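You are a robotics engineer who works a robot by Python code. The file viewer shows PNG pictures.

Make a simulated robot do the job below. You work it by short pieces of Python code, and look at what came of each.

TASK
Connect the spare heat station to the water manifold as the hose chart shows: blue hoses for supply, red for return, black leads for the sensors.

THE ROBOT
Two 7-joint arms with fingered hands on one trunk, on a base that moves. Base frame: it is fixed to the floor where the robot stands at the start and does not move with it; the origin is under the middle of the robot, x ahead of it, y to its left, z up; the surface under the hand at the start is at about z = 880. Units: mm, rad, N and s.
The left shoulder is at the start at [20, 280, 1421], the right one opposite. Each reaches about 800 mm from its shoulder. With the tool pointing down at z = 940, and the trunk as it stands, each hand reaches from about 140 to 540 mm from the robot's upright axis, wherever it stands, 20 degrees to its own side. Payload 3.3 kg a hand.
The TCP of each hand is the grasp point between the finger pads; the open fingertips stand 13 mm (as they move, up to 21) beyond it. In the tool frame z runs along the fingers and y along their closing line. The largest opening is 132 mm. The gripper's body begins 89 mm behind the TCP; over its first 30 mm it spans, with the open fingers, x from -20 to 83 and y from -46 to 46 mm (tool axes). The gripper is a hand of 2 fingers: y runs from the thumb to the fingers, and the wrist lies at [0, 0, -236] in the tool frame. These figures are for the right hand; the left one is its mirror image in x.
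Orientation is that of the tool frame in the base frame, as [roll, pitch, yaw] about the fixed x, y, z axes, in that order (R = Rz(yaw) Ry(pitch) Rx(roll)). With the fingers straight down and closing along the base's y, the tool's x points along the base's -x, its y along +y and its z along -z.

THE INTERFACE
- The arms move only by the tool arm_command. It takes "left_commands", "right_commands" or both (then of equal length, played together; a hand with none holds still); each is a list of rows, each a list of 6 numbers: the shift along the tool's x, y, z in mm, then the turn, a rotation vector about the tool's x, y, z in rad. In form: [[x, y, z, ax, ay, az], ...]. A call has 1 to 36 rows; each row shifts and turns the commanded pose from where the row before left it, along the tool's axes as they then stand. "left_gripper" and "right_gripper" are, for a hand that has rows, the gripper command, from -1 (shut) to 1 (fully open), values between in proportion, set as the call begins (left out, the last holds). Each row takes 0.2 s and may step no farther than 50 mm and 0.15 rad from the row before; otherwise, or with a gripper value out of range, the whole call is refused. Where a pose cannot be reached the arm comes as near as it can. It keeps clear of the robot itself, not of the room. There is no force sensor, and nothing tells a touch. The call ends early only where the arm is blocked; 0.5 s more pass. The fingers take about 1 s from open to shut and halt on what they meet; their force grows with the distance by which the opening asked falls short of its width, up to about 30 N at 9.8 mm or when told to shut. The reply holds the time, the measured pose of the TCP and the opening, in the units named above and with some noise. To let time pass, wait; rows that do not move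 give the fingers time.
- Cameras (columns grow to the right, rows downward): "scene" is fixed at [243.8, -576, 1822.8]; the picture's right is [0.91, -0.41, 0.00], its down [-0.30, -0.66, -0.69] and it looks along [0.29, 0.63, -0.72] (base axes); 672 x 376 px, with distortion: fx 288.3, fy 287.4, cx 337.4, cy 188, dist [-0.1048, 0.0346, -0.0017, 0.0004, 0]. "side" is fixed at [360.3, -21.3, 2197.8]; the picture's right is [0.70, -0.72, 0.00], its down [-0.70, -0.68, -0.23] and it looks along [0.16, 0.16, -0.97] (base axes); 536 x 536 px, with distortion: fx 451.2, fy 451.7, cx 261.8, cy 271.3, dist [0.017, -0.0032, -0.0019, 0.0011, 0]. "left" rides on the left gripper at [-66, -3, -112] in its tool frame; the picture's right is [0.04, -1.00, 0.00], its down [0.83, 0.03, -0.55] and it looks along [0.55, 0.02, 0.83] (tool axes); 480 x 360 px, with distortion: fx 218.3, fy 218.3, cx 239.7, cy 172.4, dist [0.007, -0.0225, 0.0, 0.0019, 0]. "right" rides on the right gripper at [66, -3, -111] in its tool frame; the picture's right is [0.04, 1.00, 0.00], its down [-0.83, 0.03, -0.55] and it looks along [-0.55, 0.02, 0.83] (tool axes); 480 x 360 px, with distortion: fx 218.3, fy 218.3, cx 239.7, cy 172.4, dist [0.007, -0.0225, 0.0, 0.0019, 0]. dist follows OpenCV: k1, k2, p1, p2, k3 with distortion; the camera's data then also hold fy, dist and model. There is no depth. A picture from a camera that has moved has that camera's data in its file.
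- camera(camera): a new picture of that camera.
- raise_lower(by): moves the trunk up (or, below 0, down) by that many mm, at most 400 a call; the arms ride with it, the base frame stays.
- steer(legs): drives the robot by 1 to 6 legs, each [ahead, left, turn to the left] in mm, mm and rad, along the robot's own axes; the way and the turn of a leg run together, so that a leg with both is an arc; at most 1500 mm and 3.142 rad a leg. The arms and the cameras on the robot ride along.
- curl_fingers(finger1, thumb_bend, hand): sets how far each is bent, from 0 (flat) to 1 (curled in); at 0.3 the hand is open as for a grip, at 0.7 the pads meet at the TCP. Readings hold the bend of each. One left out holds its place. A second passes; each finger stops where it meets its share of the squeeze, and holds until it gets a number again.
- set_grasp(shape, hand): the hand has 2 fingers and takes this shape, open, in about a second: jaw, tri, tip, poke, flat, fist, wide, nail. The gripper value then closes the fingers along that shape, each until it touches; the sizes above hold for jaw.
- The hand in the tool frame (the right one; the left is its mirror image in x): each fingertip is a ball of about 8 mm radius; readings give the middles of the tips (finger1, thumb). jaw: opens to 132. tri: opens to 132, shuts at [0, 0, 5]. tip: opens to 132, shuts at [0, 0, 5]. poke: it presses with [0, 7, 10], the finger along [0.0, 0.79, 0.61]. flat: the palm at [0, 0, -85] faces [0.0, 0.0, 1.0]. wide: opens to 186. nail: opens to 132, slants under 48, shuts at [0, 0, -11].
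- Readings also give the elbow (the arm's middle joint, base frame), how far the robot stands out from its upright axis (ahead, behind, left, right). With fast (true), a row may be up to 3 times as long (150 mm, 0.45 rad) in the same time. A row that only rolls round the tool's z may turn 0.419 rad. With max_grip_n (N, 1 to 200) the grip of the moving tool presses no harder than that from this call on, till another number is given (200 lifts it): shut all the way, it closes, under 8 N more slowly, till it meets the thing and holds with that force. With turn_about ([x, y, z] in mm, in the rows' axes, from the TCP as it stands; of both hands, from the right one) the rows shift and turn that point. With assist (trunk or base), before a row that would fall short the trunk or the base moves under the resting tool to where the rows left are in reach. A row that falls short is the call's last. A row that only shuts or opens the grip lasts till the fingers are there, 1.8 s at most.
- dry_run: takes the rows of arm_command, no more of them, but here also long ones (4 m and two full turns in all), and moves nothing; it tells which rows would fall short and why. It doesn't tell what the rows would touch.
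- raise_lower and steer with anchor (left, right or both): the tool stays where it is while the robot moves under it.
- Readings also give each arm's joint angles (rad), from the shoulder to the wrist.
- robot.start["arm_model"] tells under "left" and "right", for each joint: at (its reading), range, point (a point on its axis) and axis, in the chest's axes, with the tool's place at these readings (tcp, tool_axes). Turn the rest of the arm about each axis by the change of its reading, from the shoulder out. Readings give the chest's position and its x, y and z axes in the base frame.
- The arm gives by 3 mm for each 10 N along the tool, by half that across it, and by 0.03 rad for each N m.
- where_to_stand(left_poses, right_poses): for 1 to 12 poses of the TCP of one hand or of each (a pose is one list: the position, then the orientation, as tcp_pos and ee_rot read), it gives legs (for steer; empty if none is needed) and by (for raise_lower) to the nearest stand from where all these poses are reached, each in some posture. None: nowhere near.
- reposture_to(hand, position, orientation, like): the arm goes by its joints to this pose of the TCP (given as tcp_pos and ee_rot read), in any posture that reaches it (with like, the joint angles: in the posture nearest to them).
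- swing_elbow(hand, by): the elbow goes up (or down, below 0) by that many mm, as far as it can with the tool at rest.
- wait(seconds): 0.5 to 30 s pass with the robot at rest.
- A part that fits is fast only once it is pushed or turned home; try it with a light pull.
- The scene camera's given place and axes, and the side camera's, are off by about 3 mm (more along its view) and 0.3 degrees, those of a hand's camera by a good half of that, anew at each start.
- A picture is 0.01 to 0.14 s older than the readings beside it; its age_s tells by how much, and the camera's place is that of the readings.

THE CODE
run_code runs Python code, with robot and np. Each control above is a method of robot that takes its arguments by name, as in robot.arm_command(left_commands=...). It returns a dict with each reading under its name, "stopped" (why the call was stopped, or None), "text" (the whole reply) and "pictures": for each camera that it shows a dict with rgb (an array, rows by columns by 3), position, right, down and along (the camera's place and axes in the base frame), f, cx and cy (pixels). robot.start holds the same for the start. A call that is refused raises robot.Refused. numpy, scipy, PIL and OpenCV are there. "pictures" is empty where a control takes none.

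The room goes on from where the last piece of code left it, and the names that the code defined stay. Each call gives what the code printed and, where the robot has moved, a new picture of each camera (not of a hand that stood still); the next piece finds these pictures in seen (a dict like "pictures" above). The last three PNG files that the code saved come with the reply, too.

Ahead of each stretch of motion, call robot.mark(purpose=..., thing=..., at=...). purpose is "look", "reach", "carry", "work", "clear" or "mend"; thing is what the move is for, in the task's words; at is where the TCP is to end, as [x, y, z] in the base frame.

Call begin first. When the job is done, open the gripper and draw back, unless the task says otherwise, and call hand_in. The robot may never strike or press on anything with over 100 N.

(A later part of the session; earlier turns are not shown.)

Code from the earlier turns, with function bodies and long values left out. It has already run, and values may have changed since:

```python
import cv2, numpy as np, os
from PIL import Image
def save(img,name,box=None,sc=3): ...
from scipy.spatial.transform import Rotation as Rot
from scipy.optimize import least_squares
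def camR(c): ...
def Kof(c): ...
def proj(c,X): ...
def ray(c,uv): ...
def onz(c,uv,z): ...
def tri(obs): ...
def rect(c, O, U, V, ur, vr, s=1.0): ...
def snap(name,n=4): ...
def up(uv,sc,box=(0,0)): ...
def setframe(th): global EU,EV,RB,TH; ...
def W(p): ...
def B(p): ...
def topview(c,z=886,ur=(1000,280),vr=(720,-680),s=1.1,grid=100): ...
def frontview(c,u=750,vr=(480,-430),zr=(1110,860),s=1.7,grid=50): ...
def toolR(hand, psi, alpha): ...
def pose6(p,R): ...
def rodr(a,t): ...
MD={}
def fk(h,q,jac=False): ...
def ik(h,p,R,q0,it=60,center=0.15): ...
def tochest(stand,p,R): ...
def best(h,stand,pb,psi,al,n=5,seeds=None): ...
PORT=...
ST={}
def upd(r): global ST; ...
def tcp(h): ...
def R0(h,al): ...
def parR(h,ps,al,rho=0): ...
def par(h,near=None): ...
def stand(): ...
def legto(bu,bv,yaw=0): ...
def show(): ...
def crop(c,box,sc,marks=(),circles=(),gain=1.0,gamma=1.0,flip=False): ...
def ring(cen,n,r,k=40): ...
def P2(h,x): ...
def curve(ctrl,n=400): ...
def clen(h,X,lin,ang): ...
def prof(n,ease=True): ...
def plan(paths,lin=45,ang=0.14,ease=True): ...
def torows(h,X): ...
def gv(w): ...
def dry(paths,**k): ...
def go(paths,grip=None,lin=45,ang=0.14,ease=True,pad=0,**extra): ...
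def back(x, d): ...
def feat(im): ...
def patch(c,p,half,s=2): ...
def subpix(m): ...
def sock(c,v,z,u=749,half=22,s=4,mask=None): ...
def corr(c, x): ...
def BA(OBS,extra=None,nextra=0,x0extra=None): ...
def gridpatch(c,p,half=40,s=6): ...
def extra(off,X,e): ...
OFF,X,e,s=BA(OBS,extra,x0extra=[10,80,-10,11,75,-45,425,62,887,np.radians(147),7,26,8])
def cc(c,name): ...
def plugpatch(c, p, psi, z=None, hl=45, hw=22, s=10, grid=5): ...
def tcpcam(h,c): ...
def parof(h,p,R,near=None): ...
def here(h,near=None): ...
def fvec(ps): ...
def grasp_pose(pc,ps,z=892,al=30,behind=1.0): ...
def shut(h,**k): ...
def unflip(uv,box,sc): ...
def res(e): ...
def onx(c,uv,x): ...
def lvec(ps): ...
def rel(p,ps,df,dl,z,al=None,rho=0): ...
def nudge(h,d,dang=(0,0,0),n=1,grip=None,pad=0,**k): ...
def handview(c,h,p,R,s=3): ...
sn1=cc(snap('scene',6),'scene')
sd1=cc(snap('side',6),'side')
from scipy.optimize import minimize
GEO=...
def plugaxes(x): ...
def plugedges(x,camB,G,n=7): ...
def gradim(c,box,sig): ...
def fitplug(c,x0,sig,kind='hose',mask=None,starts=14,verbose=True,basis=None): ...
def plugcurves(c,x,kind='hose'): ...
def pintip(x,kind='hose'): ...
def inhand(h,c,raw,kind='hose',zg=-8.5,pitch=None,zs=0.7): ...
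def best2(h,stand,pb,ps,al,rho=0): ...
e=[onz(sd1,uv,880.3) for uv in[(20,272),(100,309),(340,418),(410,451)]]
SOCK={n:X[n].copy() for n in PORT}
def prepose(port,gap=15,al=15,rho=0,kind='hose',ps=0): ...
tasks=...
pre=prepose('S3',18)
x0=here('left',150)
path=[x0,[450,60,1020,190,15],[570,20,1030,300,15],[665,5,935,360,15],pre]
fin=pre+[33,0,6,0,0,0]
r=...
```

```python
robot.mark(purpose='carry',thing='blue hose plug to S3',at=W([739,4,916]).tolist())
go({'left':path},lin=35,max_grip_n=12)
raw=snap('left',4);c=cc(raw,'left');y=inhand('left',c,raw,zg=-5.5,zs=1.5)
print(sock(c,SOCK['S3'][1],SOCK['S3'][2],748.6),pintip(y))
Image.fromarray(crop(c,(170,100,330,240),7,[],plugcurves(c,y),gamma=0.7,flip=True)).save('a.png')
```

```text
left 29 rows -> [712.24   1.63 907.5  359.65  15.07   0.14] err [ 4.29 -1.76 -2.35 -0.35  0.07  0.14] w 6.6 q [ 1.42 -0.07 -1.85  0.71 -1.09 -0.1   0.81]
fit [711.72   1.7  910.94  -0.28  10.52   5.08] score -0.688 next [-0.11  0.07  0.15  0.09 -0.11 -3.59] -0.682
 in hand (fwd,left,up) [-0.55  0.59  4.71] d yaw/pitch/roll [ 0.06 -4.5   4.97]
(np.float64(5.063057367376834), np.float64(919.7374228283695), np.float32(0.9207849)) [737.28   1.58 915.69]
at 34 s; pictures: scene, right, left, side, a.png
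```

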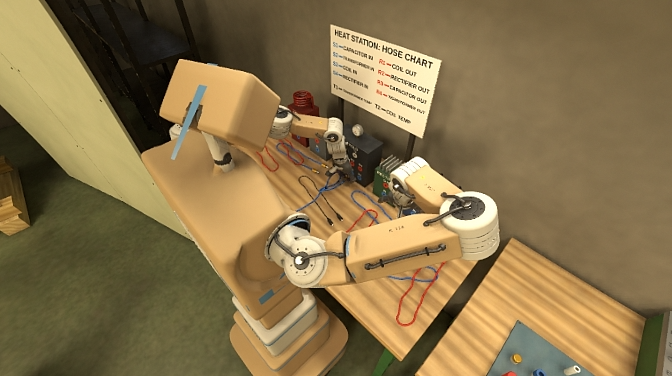

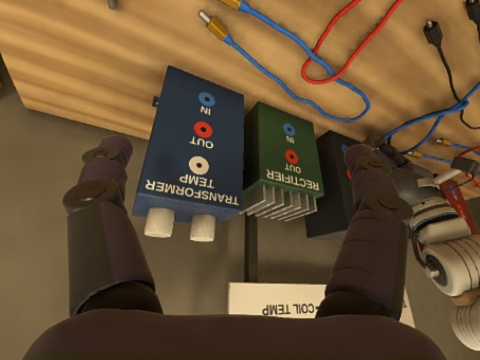

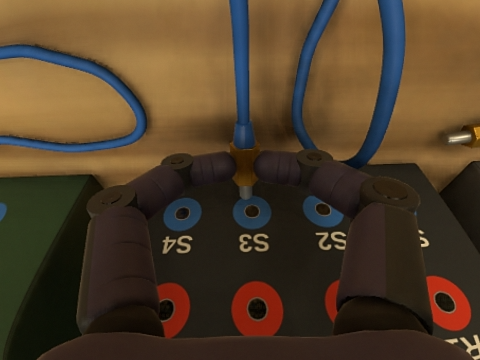

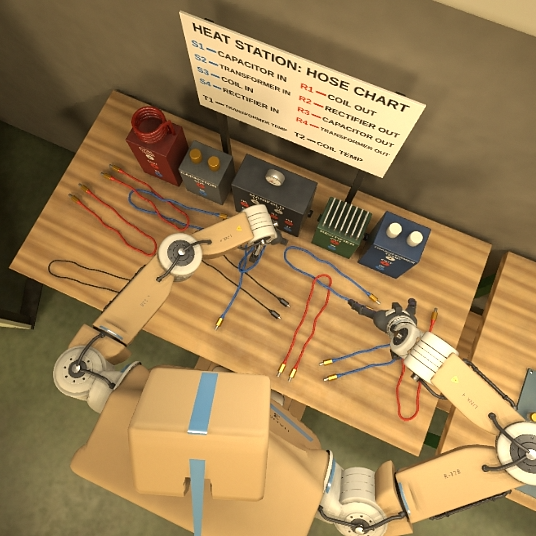

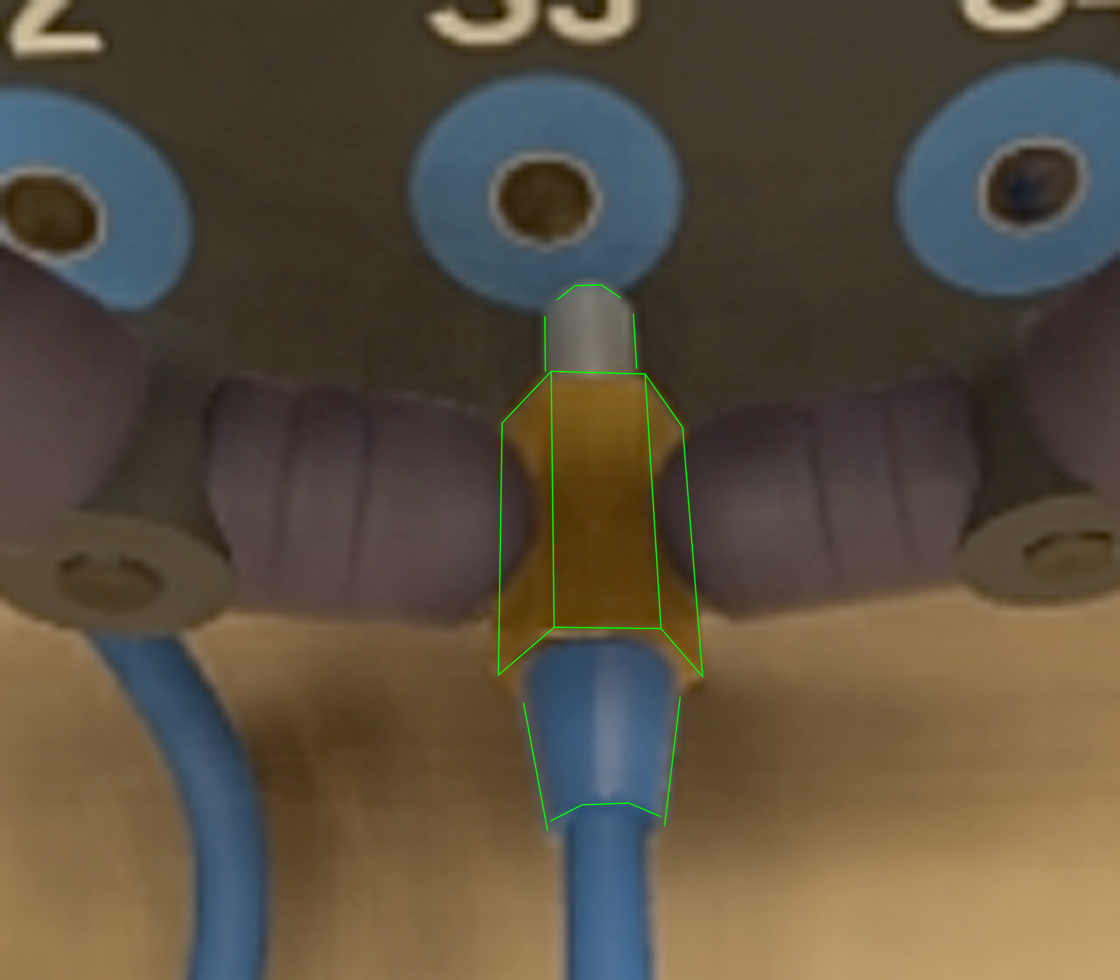

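```python
def ringfit(c,p,half=6,s=8):
    # centre of the dark hole with its bright rim and of the coloured ring, in the plane of p
    n=int((15+half)*s);im=np.sqrt(rect(c,W(p),EV,[0,0,1],(n/s,-n/s),(n/s,-n/s),s).astype(np.float32)/255)
    im=cv2.GaussianBlur(im,(0,0),1.5);gx=np.gradient(im,axis=1)*s;gy=np.gradient(im,axis=0)*s
    t=np.linspace(0,2*np.pi,72,endpoint=False);ct,st=np.cos(t),np.sin(t)
    def sc(d,r):
        x=(n+(d[0]+r*ct)*s).astype(np.float32)[None];y=(n+(d[1]+r*st)*s).astype(np.float32)[None]
        m=np.linalg.norm(cv2.remap(gx,x,y,1)[0]*ct[:,None]+cv2.remap(gy,x,y,1)[0]*st[:,None],axis=1);return (m/(m+0.05)).mean()
    g=np.arange(-half,half+.1,0.5);bs=max(((sc((a,b),13),a,b) for a in g for b in g))
    o=minimize(lambda z:-sc(z[:2],z[2]),[bs[1],bs[2],13],method='Nelder-Mead',options=dict(initial_simplex=np.array([bs[1],bs[2],13])+np.vstack([np.zeros(3),.3*np.eye(3)]),xatol=.02))
    return np.array([p[0],p[1]-o.x[0],p[2]-o.x[1]]),o.x[2],-o.fun
NOM={n:np.array([748.6,SOCK[n][1],{918:920.3,973:975.3,1028:1030.3}[PORT[n][1]]]) for n in PORT}
for i in range(4):
    for r_ in'SR': NOM[r_+str(i+1)][1]=96.6-46*i
for k,v in(('coil',386.8),('cap',237.2)):
    for n in NOM:
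        if n.startswith(k): NOM[n][1]=v
def findport(c,port,verbose=True):
    obs=[]
    for n,p in NOM.items():
        if np.linalg.norm(p-NOM[port])>(80 if port[0] in'SRT' else 120): continue
        uv=proj(c,W(p))
        if not(25<uv[0]<455 and 20<uv[1]<335): continue
        q,r,s_=ringfit(c,p)
        if verbose: print('  ',n,(q-p)[1:],'r %.2f s %.2f'%(r,s_))
        if s_>0.5 and abs(r-13)<0.8: obs.append((n,q,r,s_))
    cb=B(c['position'])
    def res(d):
        r=[]
        k=(748.6+d[0]-cb[0])/(748.6-cb[0])
        for n,q,rr,s_ in obs:
            w=(s_/.75)**2*(2 if n==port else 1);r+=list(w*((cb+(q-cb)*k)-NOM[n]-d)[1:]/0.25)
        return np.r_[r,d[0]/1.0]
    d=least_squares(res,[0,0,0],loss='soft_l1').x
    tg=[o for o in obs if o[0]==port]
    k=(748.6+d[0]-cb[0])/(748.6-cb[0]);p=cb+(tg[0][1]-cb)*k if tg else NOM[port]+d
    print('port',port,p,'shift',d,'n',len(obs));return p
def inhand(h,c,raw,kind='hose',sg=(3,1.5,0.8,4,2.5,3),zg=5.2,pit=-2):
    p,R=tcpcam(h,raw);f=B(R[:,0])*(1 if h=='left' else -1);z=B(R[:,2]);l=np.cross(-z,f)
    M=np.array([f,l,-z]).T;yw,pt,rl=Rot.from_matrix(M).as_euler('ZYX',degrees=True)
    M0=M@Rot.from_euler('Y',-pit,degrees=True).as_matrix();y0,p0,r0=Rot.from_matrix(M0).as_euler('ZYX',degrees=True)
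    x0=np.r_[B(p)+M@[0,0,zg],y0,-p0,r0];Bm=np.eye(6);Bm[:3,:3]=M
    bl=[proj(c,p+R@np.array([0,s*y-1,-11])) for s in(1,-1) for y in(12.5,19)]
    def mask(pts):
        m=np.ones(pts.shape[:2])
        for b in bl: m*=np.linalg.norm(pts-b,axis=2)>17
        return m
    y=fitplug(c,x0,sg,kind,mask,basis=Bm)
    a=Rot.from_matrix(M.T@plugaxes(y)).as_euler('ZYX',degrees=True)*[1,-1,1]
    print(' in hand (fwd,left,up)',M.T@(y[:3]-B(p)),'yaw/pitch/roll',a,'tip',M.T@(pintip(y,kind)-B(p)))
    return y
y=inhand('left',c,raw);pp=findport(c,'S3');print(pintip(y),pp-pintip(y))
Image.fromarray(crop(c,(200,110,300,240),7,[W(pp)],plugcurves(c,y)+[ring(W(pp),EU,r_) for r_ in(4,13)],gamma=0.7,flip=True)).save('a.png')
```

```text
fit [711.23   1.76 911.07   0.04  12.11  -1.01] score -0.688 next [-0.11  0.01  0.08 -0.16  0.21  0.14] -0.687
 in hand (fwd,left,up) [-0.98  0.65  4.95] yaw/pitch/roll [ 0.36 -2.92 -1.02] tip [24.98  0.81  3.63]
   S2 [-0.11 -0.39] r 12.52 s 0.65
   S3 [ 0.51 -0.52] r 12.43 s 0.78
   S4 [ 1.22 -0.71] r 12.46 s 0.84
   R2 [-0.06 -0.55] r 12.99 s 0.44
   R3 [ 0.48 -1.65] r 12.35 s 0.83
   R4 [ 1.38 -1.91] r 12.17 s 0.65
port S3 [750.6    5.16 918.58] shift [ 2.    0.56 -1.78] n 4
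[736.65   1.78 916.52] [13.95  3.37  2.07]
at 34 s; pictures: a.png
```

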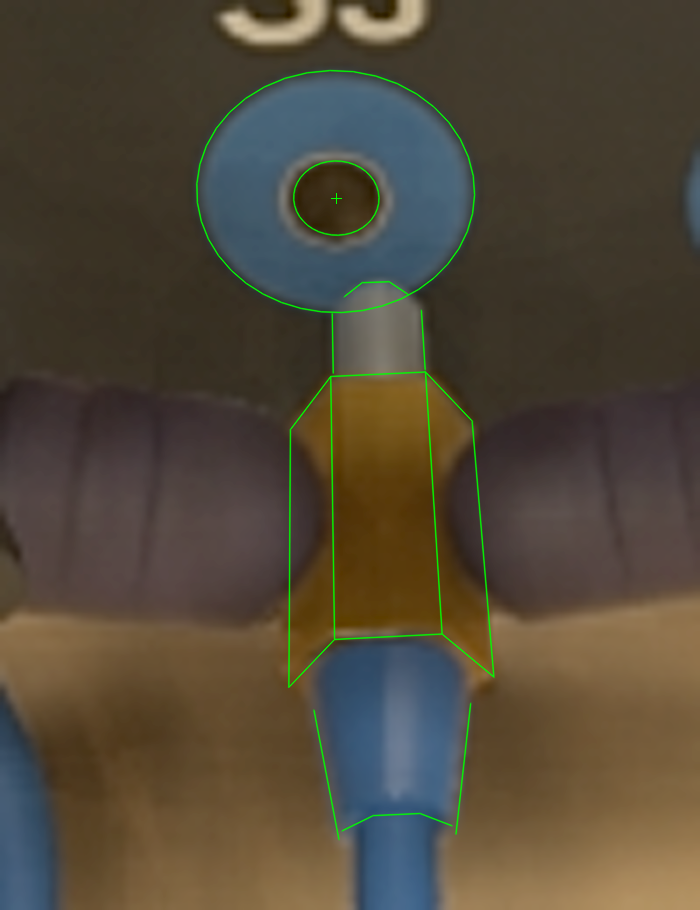

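```python
def look(h,port,kind='hose',save_='a.png',**k):
    global LK
    raw=snap(h,4);c=cc(raw,h);y=inhand(h,c,raw,kind,**k);pp=findport(c,port,verbose=False);d=pp-pintip(y,kind)
    print('tip->port',d,'plug yaw/pitch',y[3:5]);LK=dict(c=c,raw=raw,y=y,pp=pp,d=d)
    bx=(195,105,305,235)
    Image.fromarray(np.hstack([crop(c,bx,6,[W(pp)],plugcurves(c,y,kind)+[ring(W(pp),EU,r_) for r_ in(4.5,12.7)],gamma=0.65,flip=True),crop(c,bx,6,gamma=0.65,flip=True)])).save(save_)
    return d
robot.mark(purpose='work',thing='blue hose plug into S3',at=W([739,4,916]).tolist())
nudge('left',[12,3.4,2.1],n=2)
d=look('left','S3')
```

```text
nudge [726.68   5.69 910.18   0.25  14.87   0.16] moved [13.22  4.58  3.64  0.56 -0.16  0.05] w 6.9 t 35.7
fit [724.35   6.44 914.73   0.46  11.52  -0.87] score -0.671 next [ 0.01  0.02 -0.04 -0.23  0.11  0.65] -0.669
 in hand (fwd,left,up) [-1.08  0.77  5.  ] yaw/pitch/roll [ 0.24 -3.34 -0.97] tip [24.87  0.88  3.48]
port S3 [750.01   6.53 919.48] shift [ 1.41  1.89 -0.9 ] n 4
tip->port [ 0.18 -0.12 -0.44] plug yaw/pitch [ 0.46 11.52]
at 36 s; pictures: scene, left, side, a.png
```

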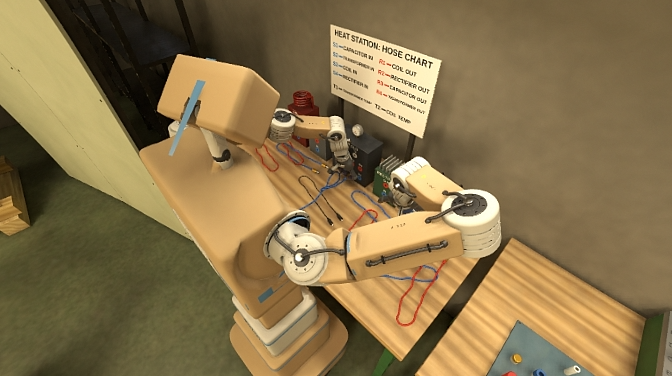

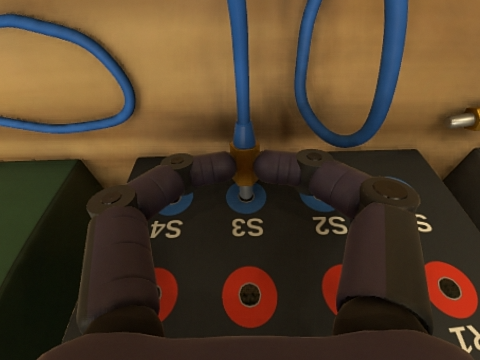

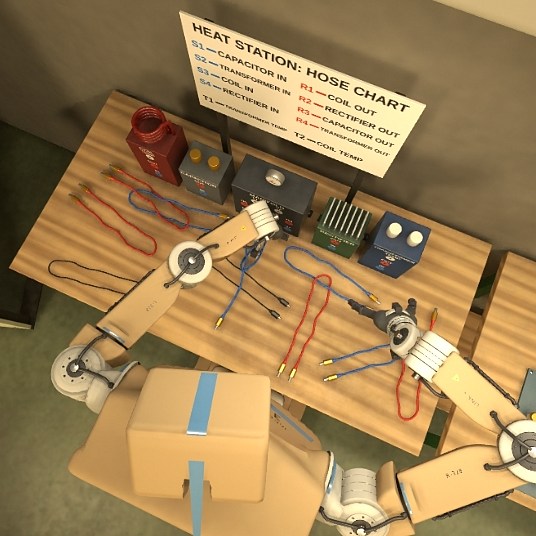

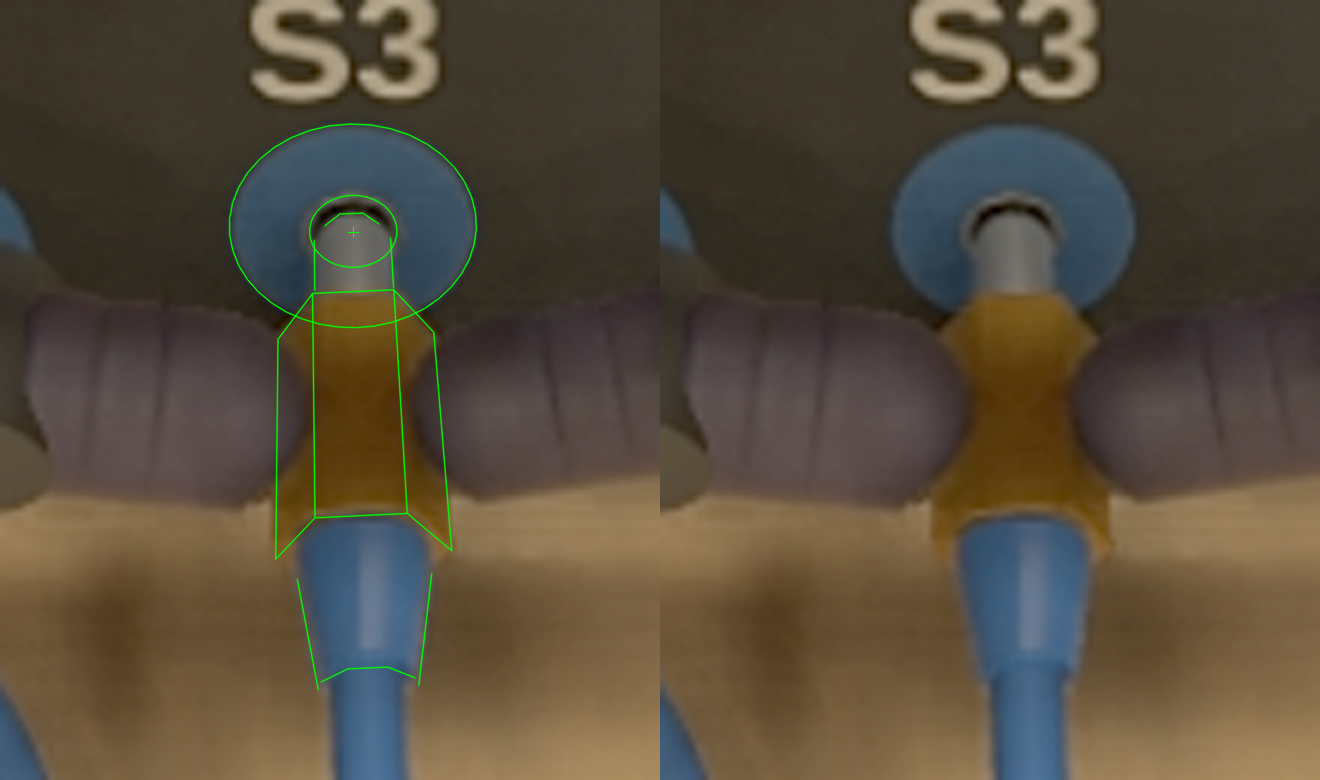

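```python
def steps(h,ds,grip=None,pad=0,**k):
    x=here(h);X=[x]
    for d in ds: X.append(X[-1]+np.r_[d,[0]*(6-len(d))])
    kw={h+'_commands':torows(h,np.array(X))+[[0.]*6]*pad}
    if grip is not None: kw[h+'_gripper']=grip
    r=upd(robot.arm_command(**kw,**k));y=here(h,x[3]);print('steps',y,'moved',y-x,'asked',X[-1]-x,'w',ST[h+'_grip_width'],'t',ST['t']);return r
steps('left',[(4,0,0),(3,0,2.5),(4,0,2.2),(5,0,0)])
def lookin(h,port,kind='hose',**k):
    d=look(h,port,kind,sg=(4,1.5,1.5,4,7,4),pit=-11,**k);print('depth in port %.1f of %d'%(-d[0],GEO[kind]['Lp']));return d
d=lookin('left','S3')
```

```text
steps [739.38   3.59 914.55   0.08  14.47   0.07] moved [12.7  -2.1   4.37 -0.17 -0.39 -0.09] asked [16.   0.   4.7  0.   0.   0. ] w 6.6 t 37.3
fit [731.84   4.12 918.7    2.27  -3.57  -0.93] score -0.607 next [-0.03  0.01  0.03  0.   -0.01  0.09] -0.607
 in hand (fwd,left,up) [-6.26  0.55  5.9 ] yaw/pitch/roll [  2.29 -18.03  -0.42] tip [18.44  1.54 -2.15]
port S3 [750.14   5.46 919.48] shift [ 1.54  0.92 -0.94] n 2
tip->port [-7.63  0.31  2.41] plug yaw/pitch [ 2.27 -3.57]
depth in port 7.6 of 14
at 37 s; pictures: scene, left, side, a.png
```

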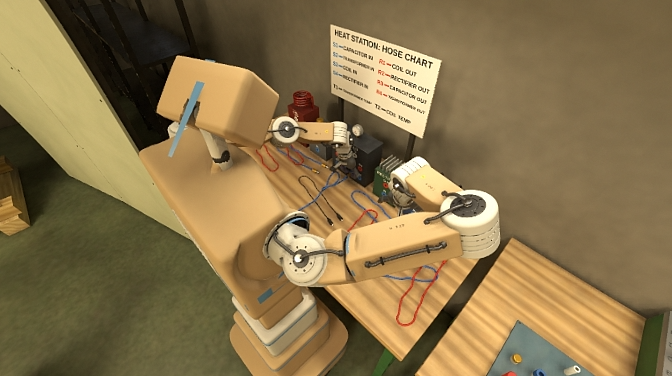

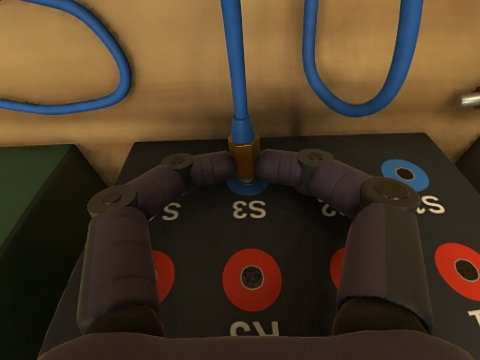

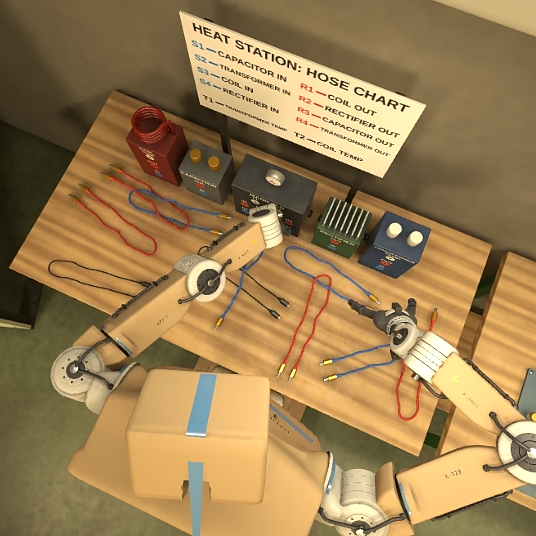

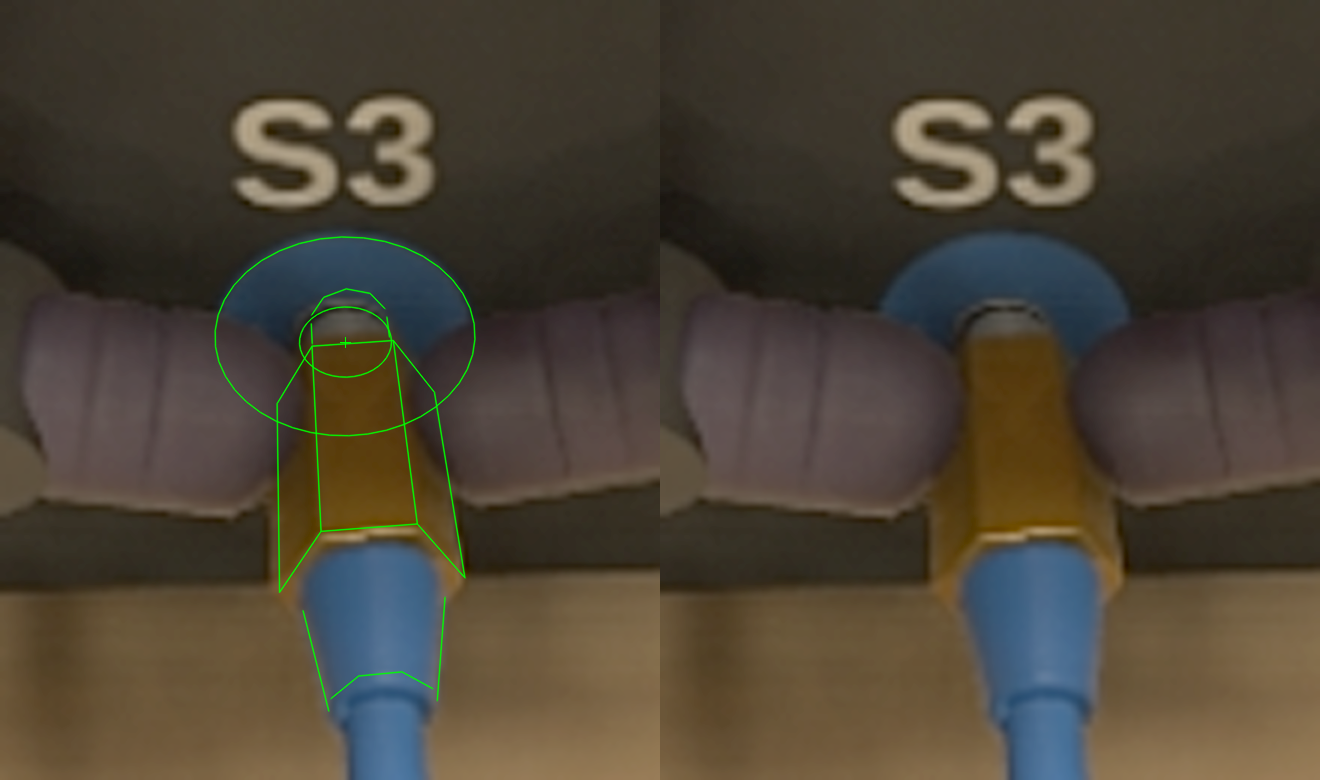

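```python
robot.mark(purpose='mend',thing='blue hose plug into S3',at=W([739,4,911]).tolist())
steps('left',[(-3,0,0),(0,0,0),(-9,0,-4.2)],grip=gv(20))
d=lookin('left','S3',zg=9)
```

```text
steps [730.37   4.16 911.87   0.09  14.92   0.12] moved [-9.01  0.57 -2.68  0.01  0.45  0.05] asked [-12.    0.   -4.2   0.    0.    0. ] w 20.9 t 38.4
fit [730.49   4.16 921.81   1.34  -4.99   1.81] score -0.597 next [-0.34  0.06  0.2   0.11 -0.47  0.3 ] -0.597
 in hand (fwd,left,up) [2.68 0.02 9.57] yaw/pitch/roll [  1.31 -19.91   2.03] tip [27.12  0.58  0.72]
port S3 [750.74   5.24 920.24] shift [ 2.14  0.63 -0.18] n 4
tip->port [-5.65  0.48  0.69] plug yaw/pitch [ 1.34 -4.99]
depth in port 5.6 of 14
at 38 s; pictures: scene, left, side, a.png
```

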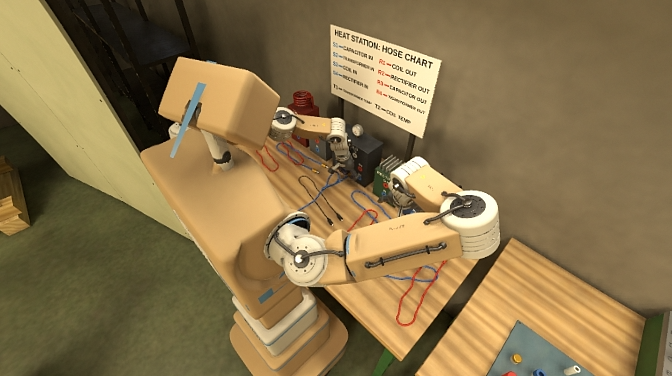

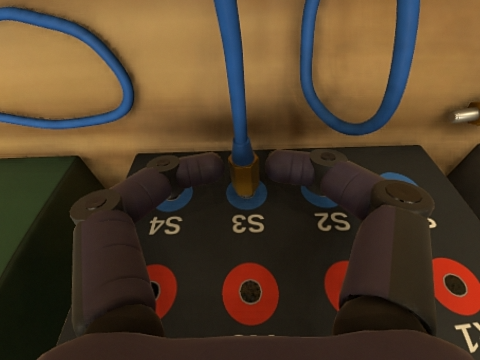

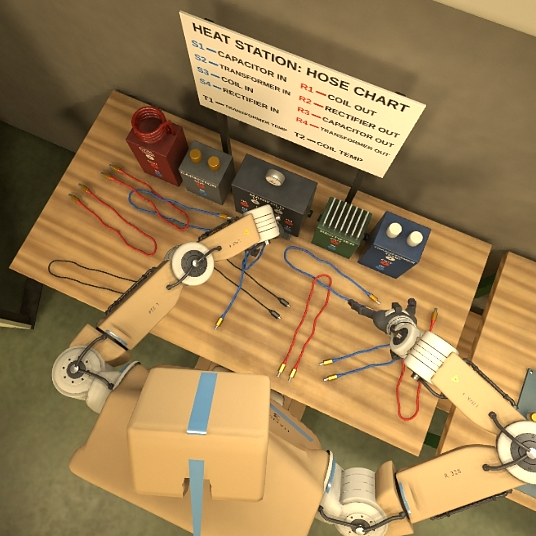

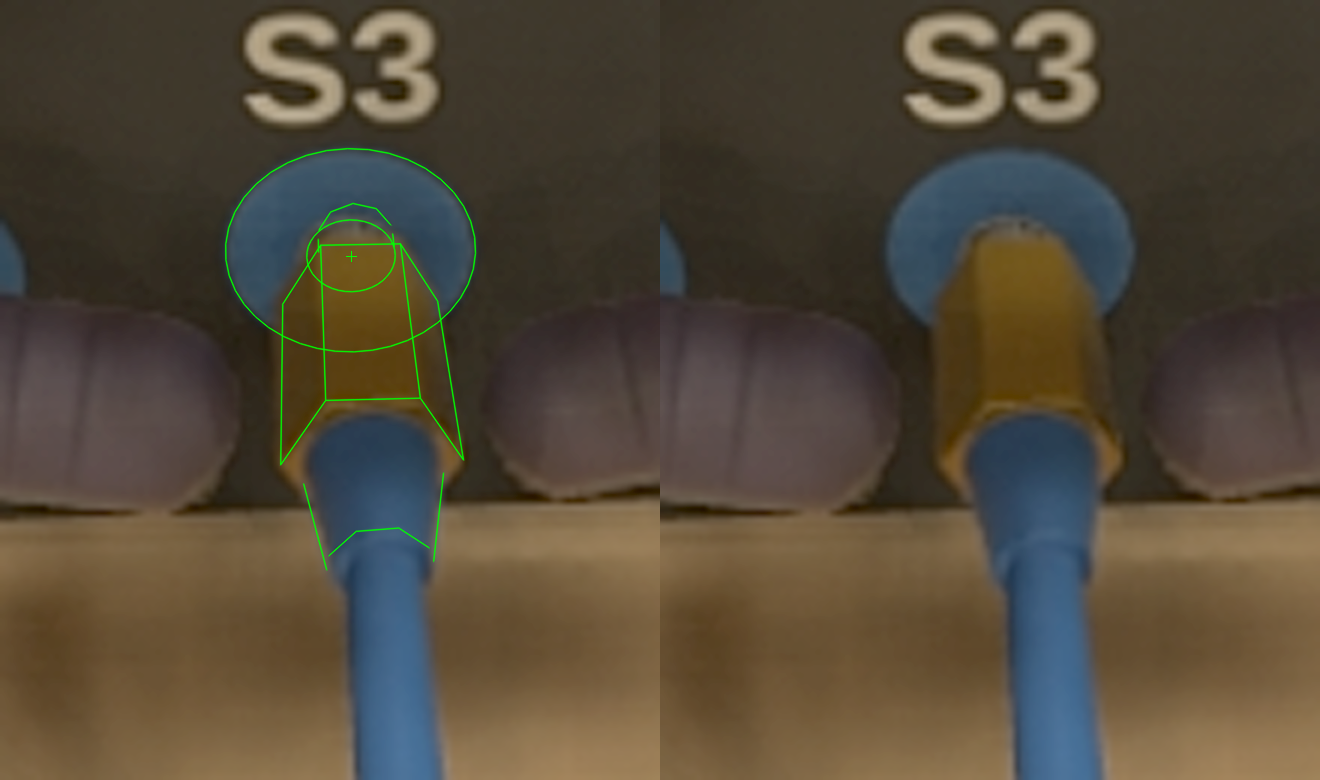

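```python
def seated(h,port,kind='hose',save_='a.png',depth=11,roll=0,held=True,raw=None):
    global LK
    raw=raw or snap(h,4);c=cc(raw,h);pp=findport(c,port,verbose=False);G=GEO[kind];L=G['Lb']/2+G['Lp']
    p,R=tcpcam(h,raw);T=[np.array(t) for t in ST[h+'_fingertips']]
    bl=[proj(c,p+R@(t+[0,np.sign(t[1])*o,0])) for t in T for o in(0,7)];hole=proj(c,W(pp))
    def mask(pts):
        m=np.ones(pts.shape[:2])
        for b in bl: m*=np.linalg.norm(pts-b,axis=2)>17
        return m*(np.linalg.norm(pts-hole-[0,9],axis=2)>10)
    arm=L-depth;Bm=np.eye(6);Bm[1,3]=-arm*np.pi/180;Bm[2,4]=-arm*np.pi/180
    y=fitplug(c,np.r_[pp-[arm,0,0],0,0,roll],[3,0.3,0.3,2,2,12],kind,mask,basis=Bm)
    gap=pp[0]-y[0]-G['Lb']/2;print('GAP body-panel %.1f'%gap,'plug in hand',R.T@(W(y[:3])-p));LK=dict(c=c,raw=raw,y=y,pp=pp,gap=gap)
    u,v=np.round(hole).astype(int);u=int(np.clip(u,55,424));v=int(np.clip(v,85,320));bx=(u-55,v-85,u+55,v+35)
    Image.fromarray(np.hstack([crop(c,bx,6,[W(pp)],plugcurves(c,y,kind)+[ring(W(pp),EU,12.7)],gamma=0.6,flip=True),crop(c,bx,6,gamma=0.6,flip=True)])).save(save_)
    return gap
seated('left','S3',save_='b.png',depth=9)
robot.mark(purpose='work',thing='blue hose plug into S3',at=W([739,4,911]).tolist())
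shut('left',max_grip_n=30)
steps('left',[(3,0,0),(3,0,0),(3,0,0)])
seated('left','S3')
```

```text
port S3 [750.99   5.36 920.21] shift [ 2.39  0.69 -0.25] n 4
fit [732.57   4.28 919.97   2.56   1.06   0.71] score -0.607 next [ 0.23 -0.04 -0.15 -0.04  0.28 -0.16] -0.607
GAP body-panel 6.4 plug in hand [ 4.22 -0.14 -7.26]
shut w 10.6 [[0.6, 11.9, -12.5], [-0.8, -13.3, -13.0]] t 39.5
steps [732.91   4.1  909.41   0.14  14.45   0.05] moved [ 2.56 -0.24 -2.57  0.03 -0.36 -0.06] asked [9. 0. 0. 0. 0. 0.] w 9.9 t 40.4
port S3 [750.24   5.56 918.52] shift [ 1.64  0.93 -1.87] n 3
fit [734.24   4.74 918.31   2.1    1.11   9.16] score -0.678 next [-0.14  0.02  0.03  0.06 -0.33  0.14] -0.678
GAP body-panel 4.0 plug in hand [ 3.51 -0.64 -8.28]
at 40 s; pictures: scene, left, side, b.png, a.png
```

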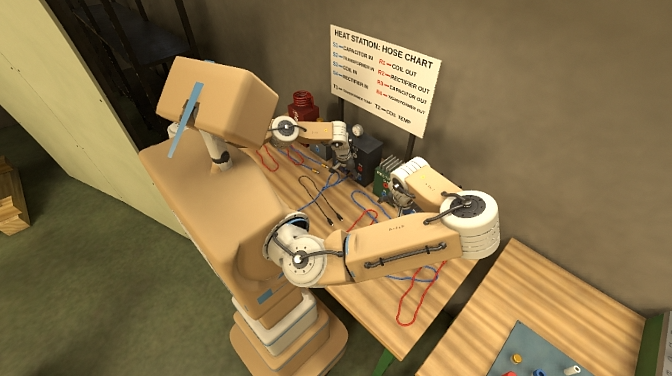

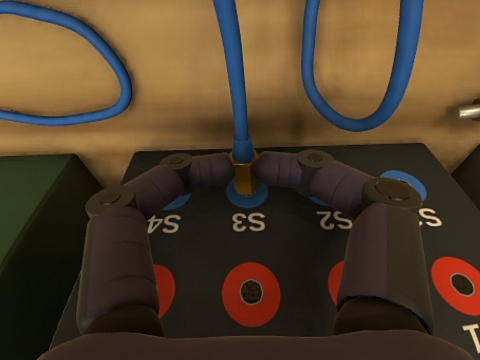

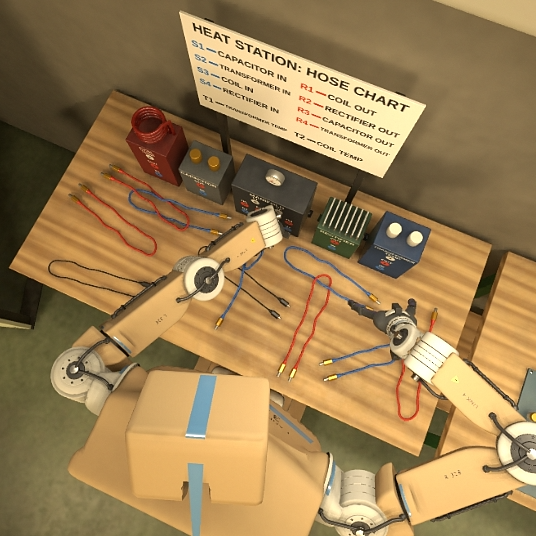

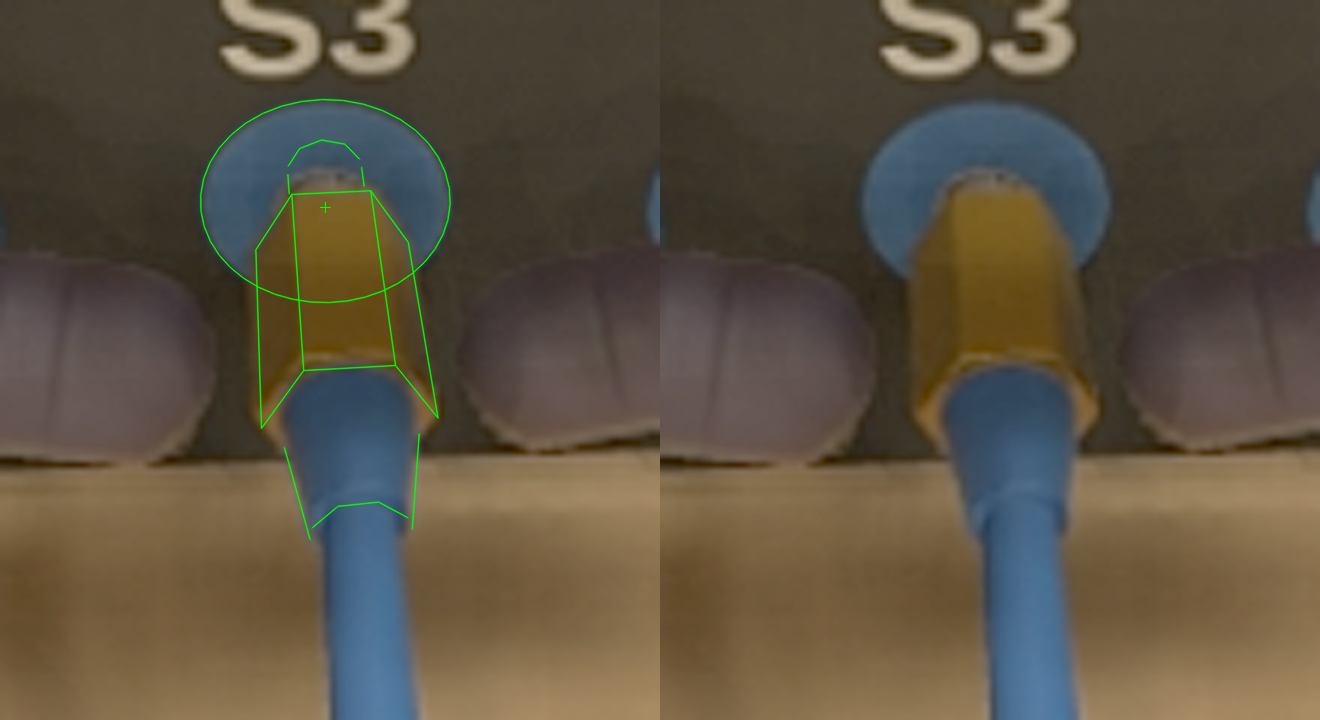

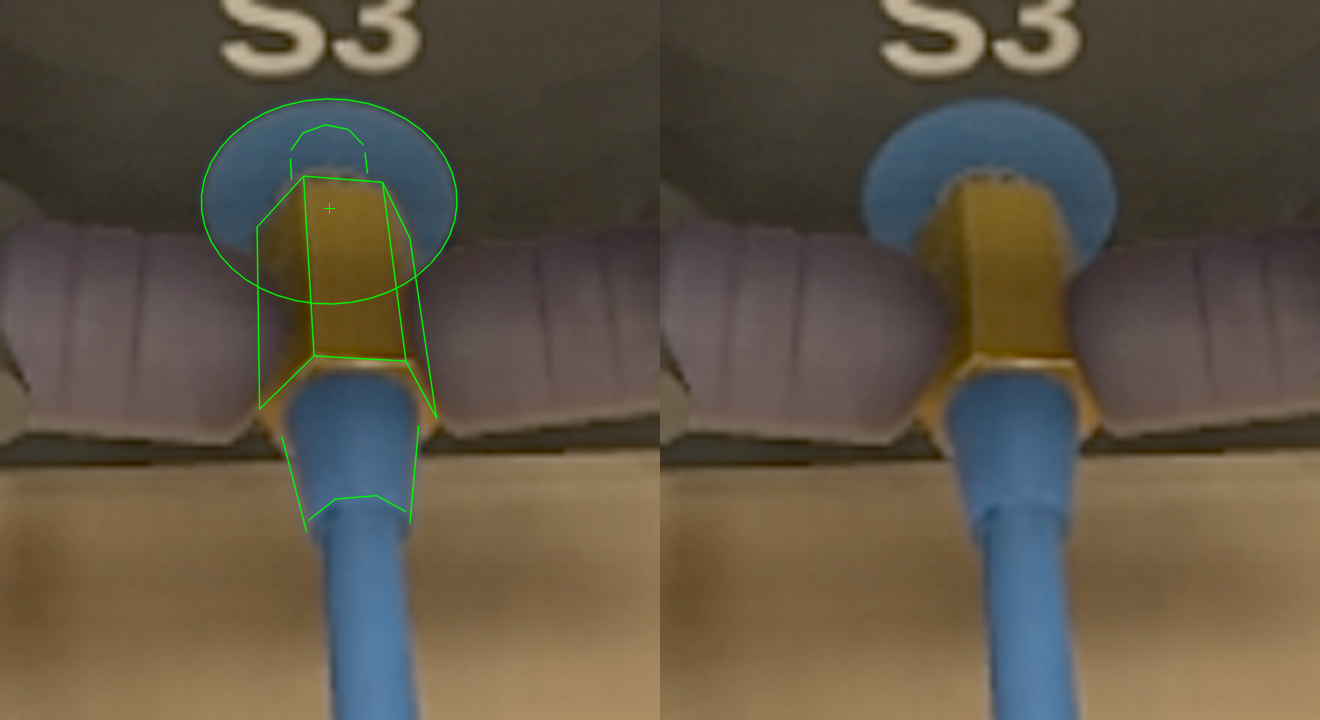

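```python
print(ST['text'])
q=np.array(ST['left_joint angles']);print(np.minimum(q-MD['left']['rng'][:,0],MD['left']['rng'][:,1]-q))
r=robot.dry_run(left_commands=torows('left',np.array([here('left'),here('left')+[8,0,0,0,0,0]])));print(r['text'])
raw=snap('left',10);c=cc(raw,'left')
Image.fromarray(crop(c,(215,135,280,220),12,gamma=0.6,flip=True)).save('a.png')
```

```text
t: 40.4
left_tcp_pos: [685.8, 254.8, 909.5]
left_ee_rot: [3.141, -0.252, 0.354]
left_grip_width: 9.9
left_shape: nail
left_bend: [0.73, 0.57]
left_fingertips: [[0.6, 11.9, -12.5], [-0.8, -13.3, -13.0]]
left_joint angles: [1.396, -0.278, -2.265, 0.311, -0.963, 0.353, 0.85]
left_elbow: [408.5, 220.7, 1254.3]
right_tcp_pos: [692.0, -111.0, 1092.0]
right_ee_rot: [-3.141, 0.525, -2.357]
right_grip_width: 132.1
right_shape: jaw
right_bend: [0.3, 0.3]
right_fingertips: [[-0.3, 73.7, 4.9], [0.1, -73.9, 4.9]]
right_joint angles: [2.131, 0.764, -2.157, 2.166, -0.88, -0.192, 0.899]
right_elbow: [569.0, -407.9, 1426.2]
left joints allow a turn about the tool's z of: [4.189, -0.175]
trunk travel left (down, up): [-602.0, 159.0]
robot x, y, heading: [197.7, -48.7, 0.35]
stands out: [567.0, 300.0, 343.0, 539.0]
chest position: [204.8, -47.2, 1320.4]
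chest axes: [[0.9386, 0.3448, -0.0066], [-0.3448, 0.9387, 0.0013], [0.0066, 0.001, 1.0]]
[1.57 0.12 0.3  0.28 0.5  1.65 2.15]
every row is in reach
left fingertips at the last pose, as now bent (base frame): [[700.0, 248.0, 923.0], [691.0, 271.0, 924.0]]
at 40 s; pictures: scene, side, a.png
```

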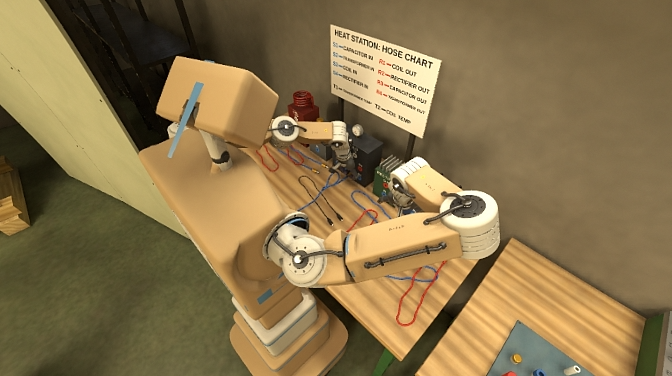

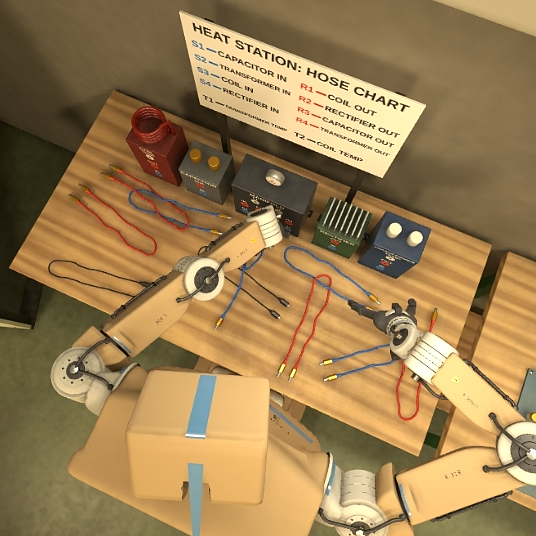

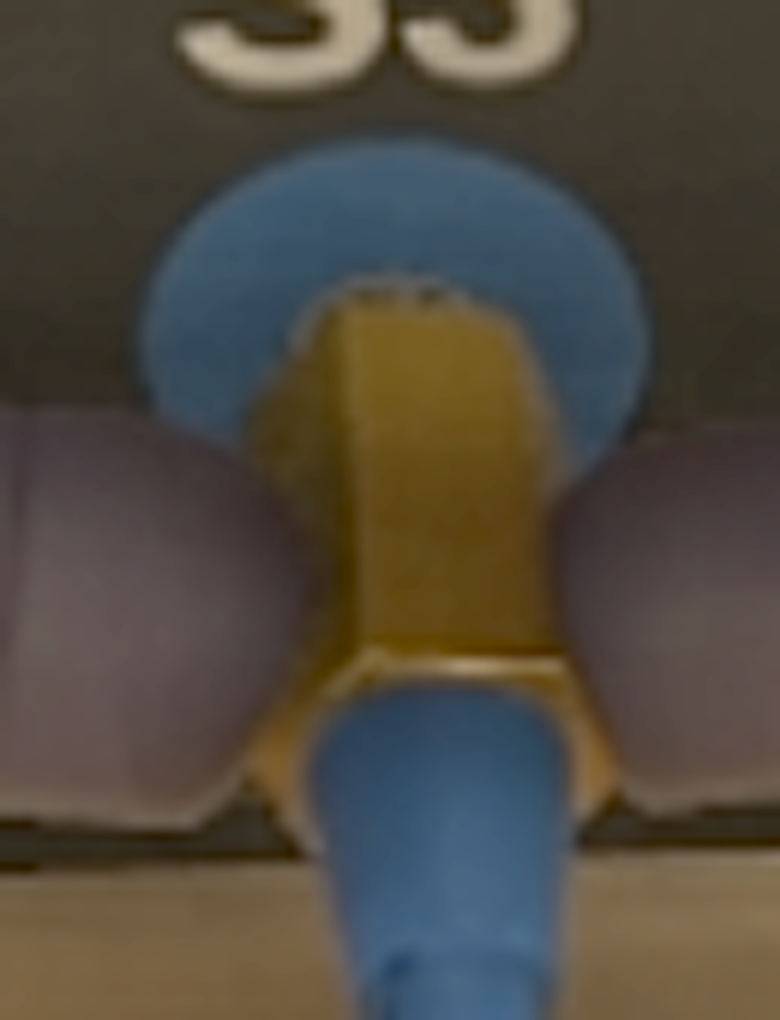

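```python
steps('left',[(2,0.5,1.5),(2,0.5,0.5),(2,0,0)])
print(ST['chest position'],ST['chest axes'][2],ST['left_joint angles'],ST['robot x, y, heading'])
seated('left','S3')
```

```text
steps [738.33   6.33 912.14   0.15  14.28   0.07] moved [ 5.42  2.22  2.73  0.01 -0.17  0.02] asked [6. 1. 2. 0. 0. 0.] w 9.8 t 41.3
[204.0, -46.5, 1320.1] [0.006, 0.001, 1.0] [1.396, -0.305, -2.484, 0.295, -0.857, 0.524, 0.998] [197.8, -48.7, 0.35]
port S3 [749.57   7.41 920.21] shift [ 0.97  2.76 -0.15] n 2
fit [738.85   6.74 920.15   1.5    0.65   7.43] score -0.675 next [-0.05  0.08 -0.06 -0.14 -0.1  -0.03] -0.674
GAP body-panel -1.3 plug in hand [ 2.48 -0.42 -7.63]
at 41 s; pictures: scene, left, side, a.png
```

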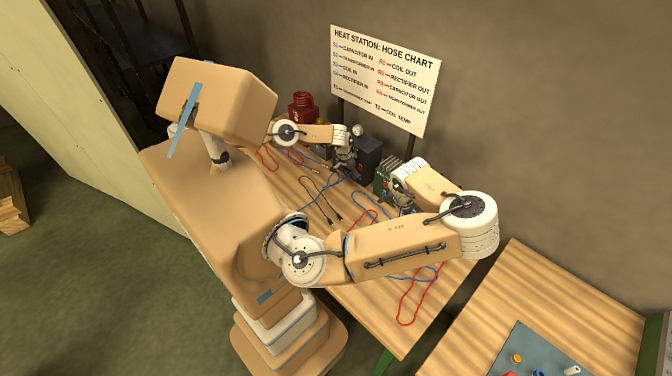

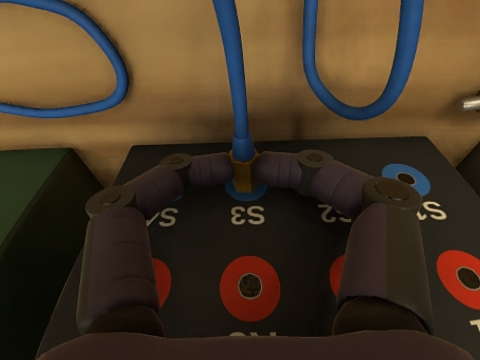

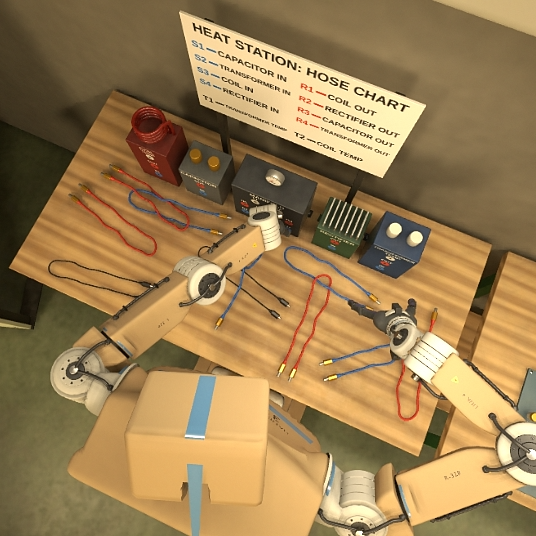

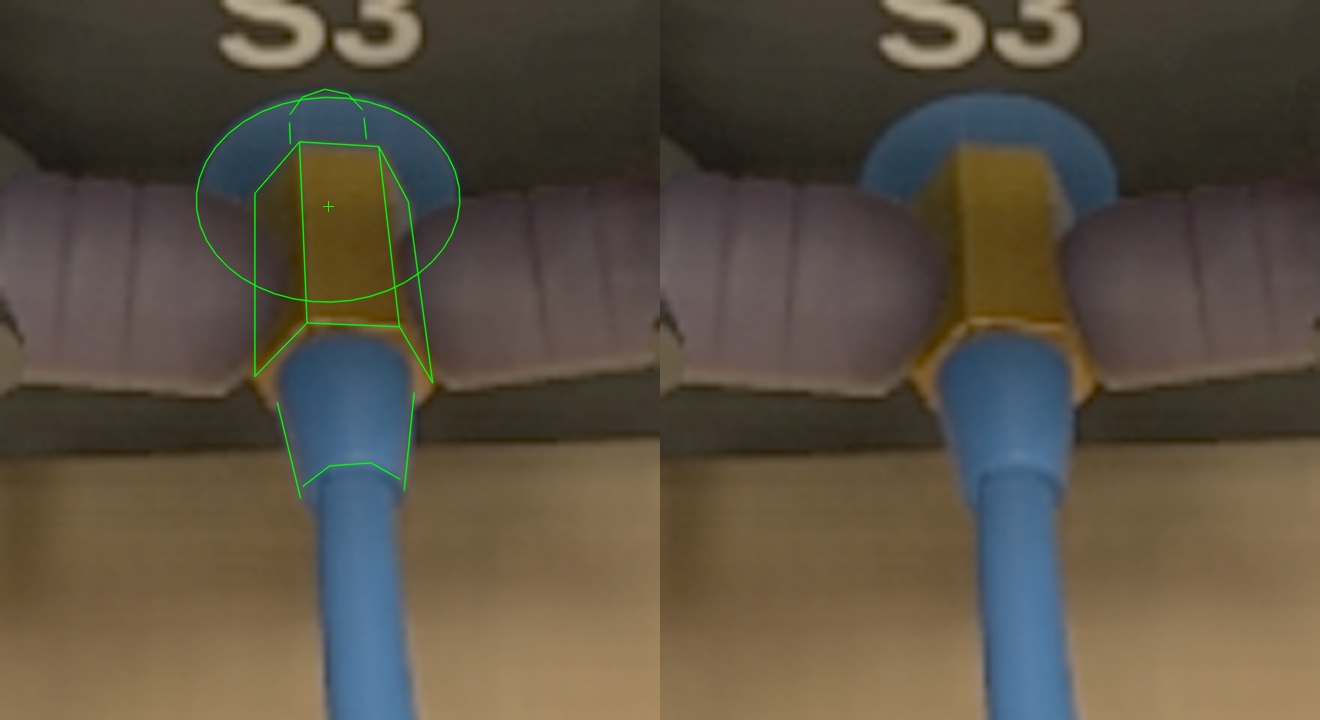

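```python
robot.mark(purpose='work',thing='light pull on the plug in S3',at=W([734,5,912]).tolist())
steps('left',[(-3.5,0,0),(-3.5,0,0),(-3,0,0),(-2,0,0)],max_grip_n=5)
print(ST['chest position'],ST['left_joint angles'])
seated('left','S3',depth=13)
```

```text
steps [734.91   6.4  914.04   0.09  14.97   0.07] moved [-3.43  0.07  1.9  -0.06  0.68  0.  ] asked [-12.   0.   0.   0.   0.   0.] w 9.8 t 42.5
[209.2, -45.7, 1320.7] [1.478, -0.187, -2.262, 0.572, -0.915, 0.272, 0.981]
port S3 [749.37   6.66 919.43] shift [ 0.77  1.93 -0.88] n 3
fit [739.32   6.68 919.32  -0.41   0.94   7.5 ] score -0.689 next [-0.08  0.05  0.09  0.22  0.    0.38] -0.687
GAP body-panel -2.0 plug in hand [ 5.62 -0.28 -3.96]
at 42 s; pictures: scene, left, side, a.png
```

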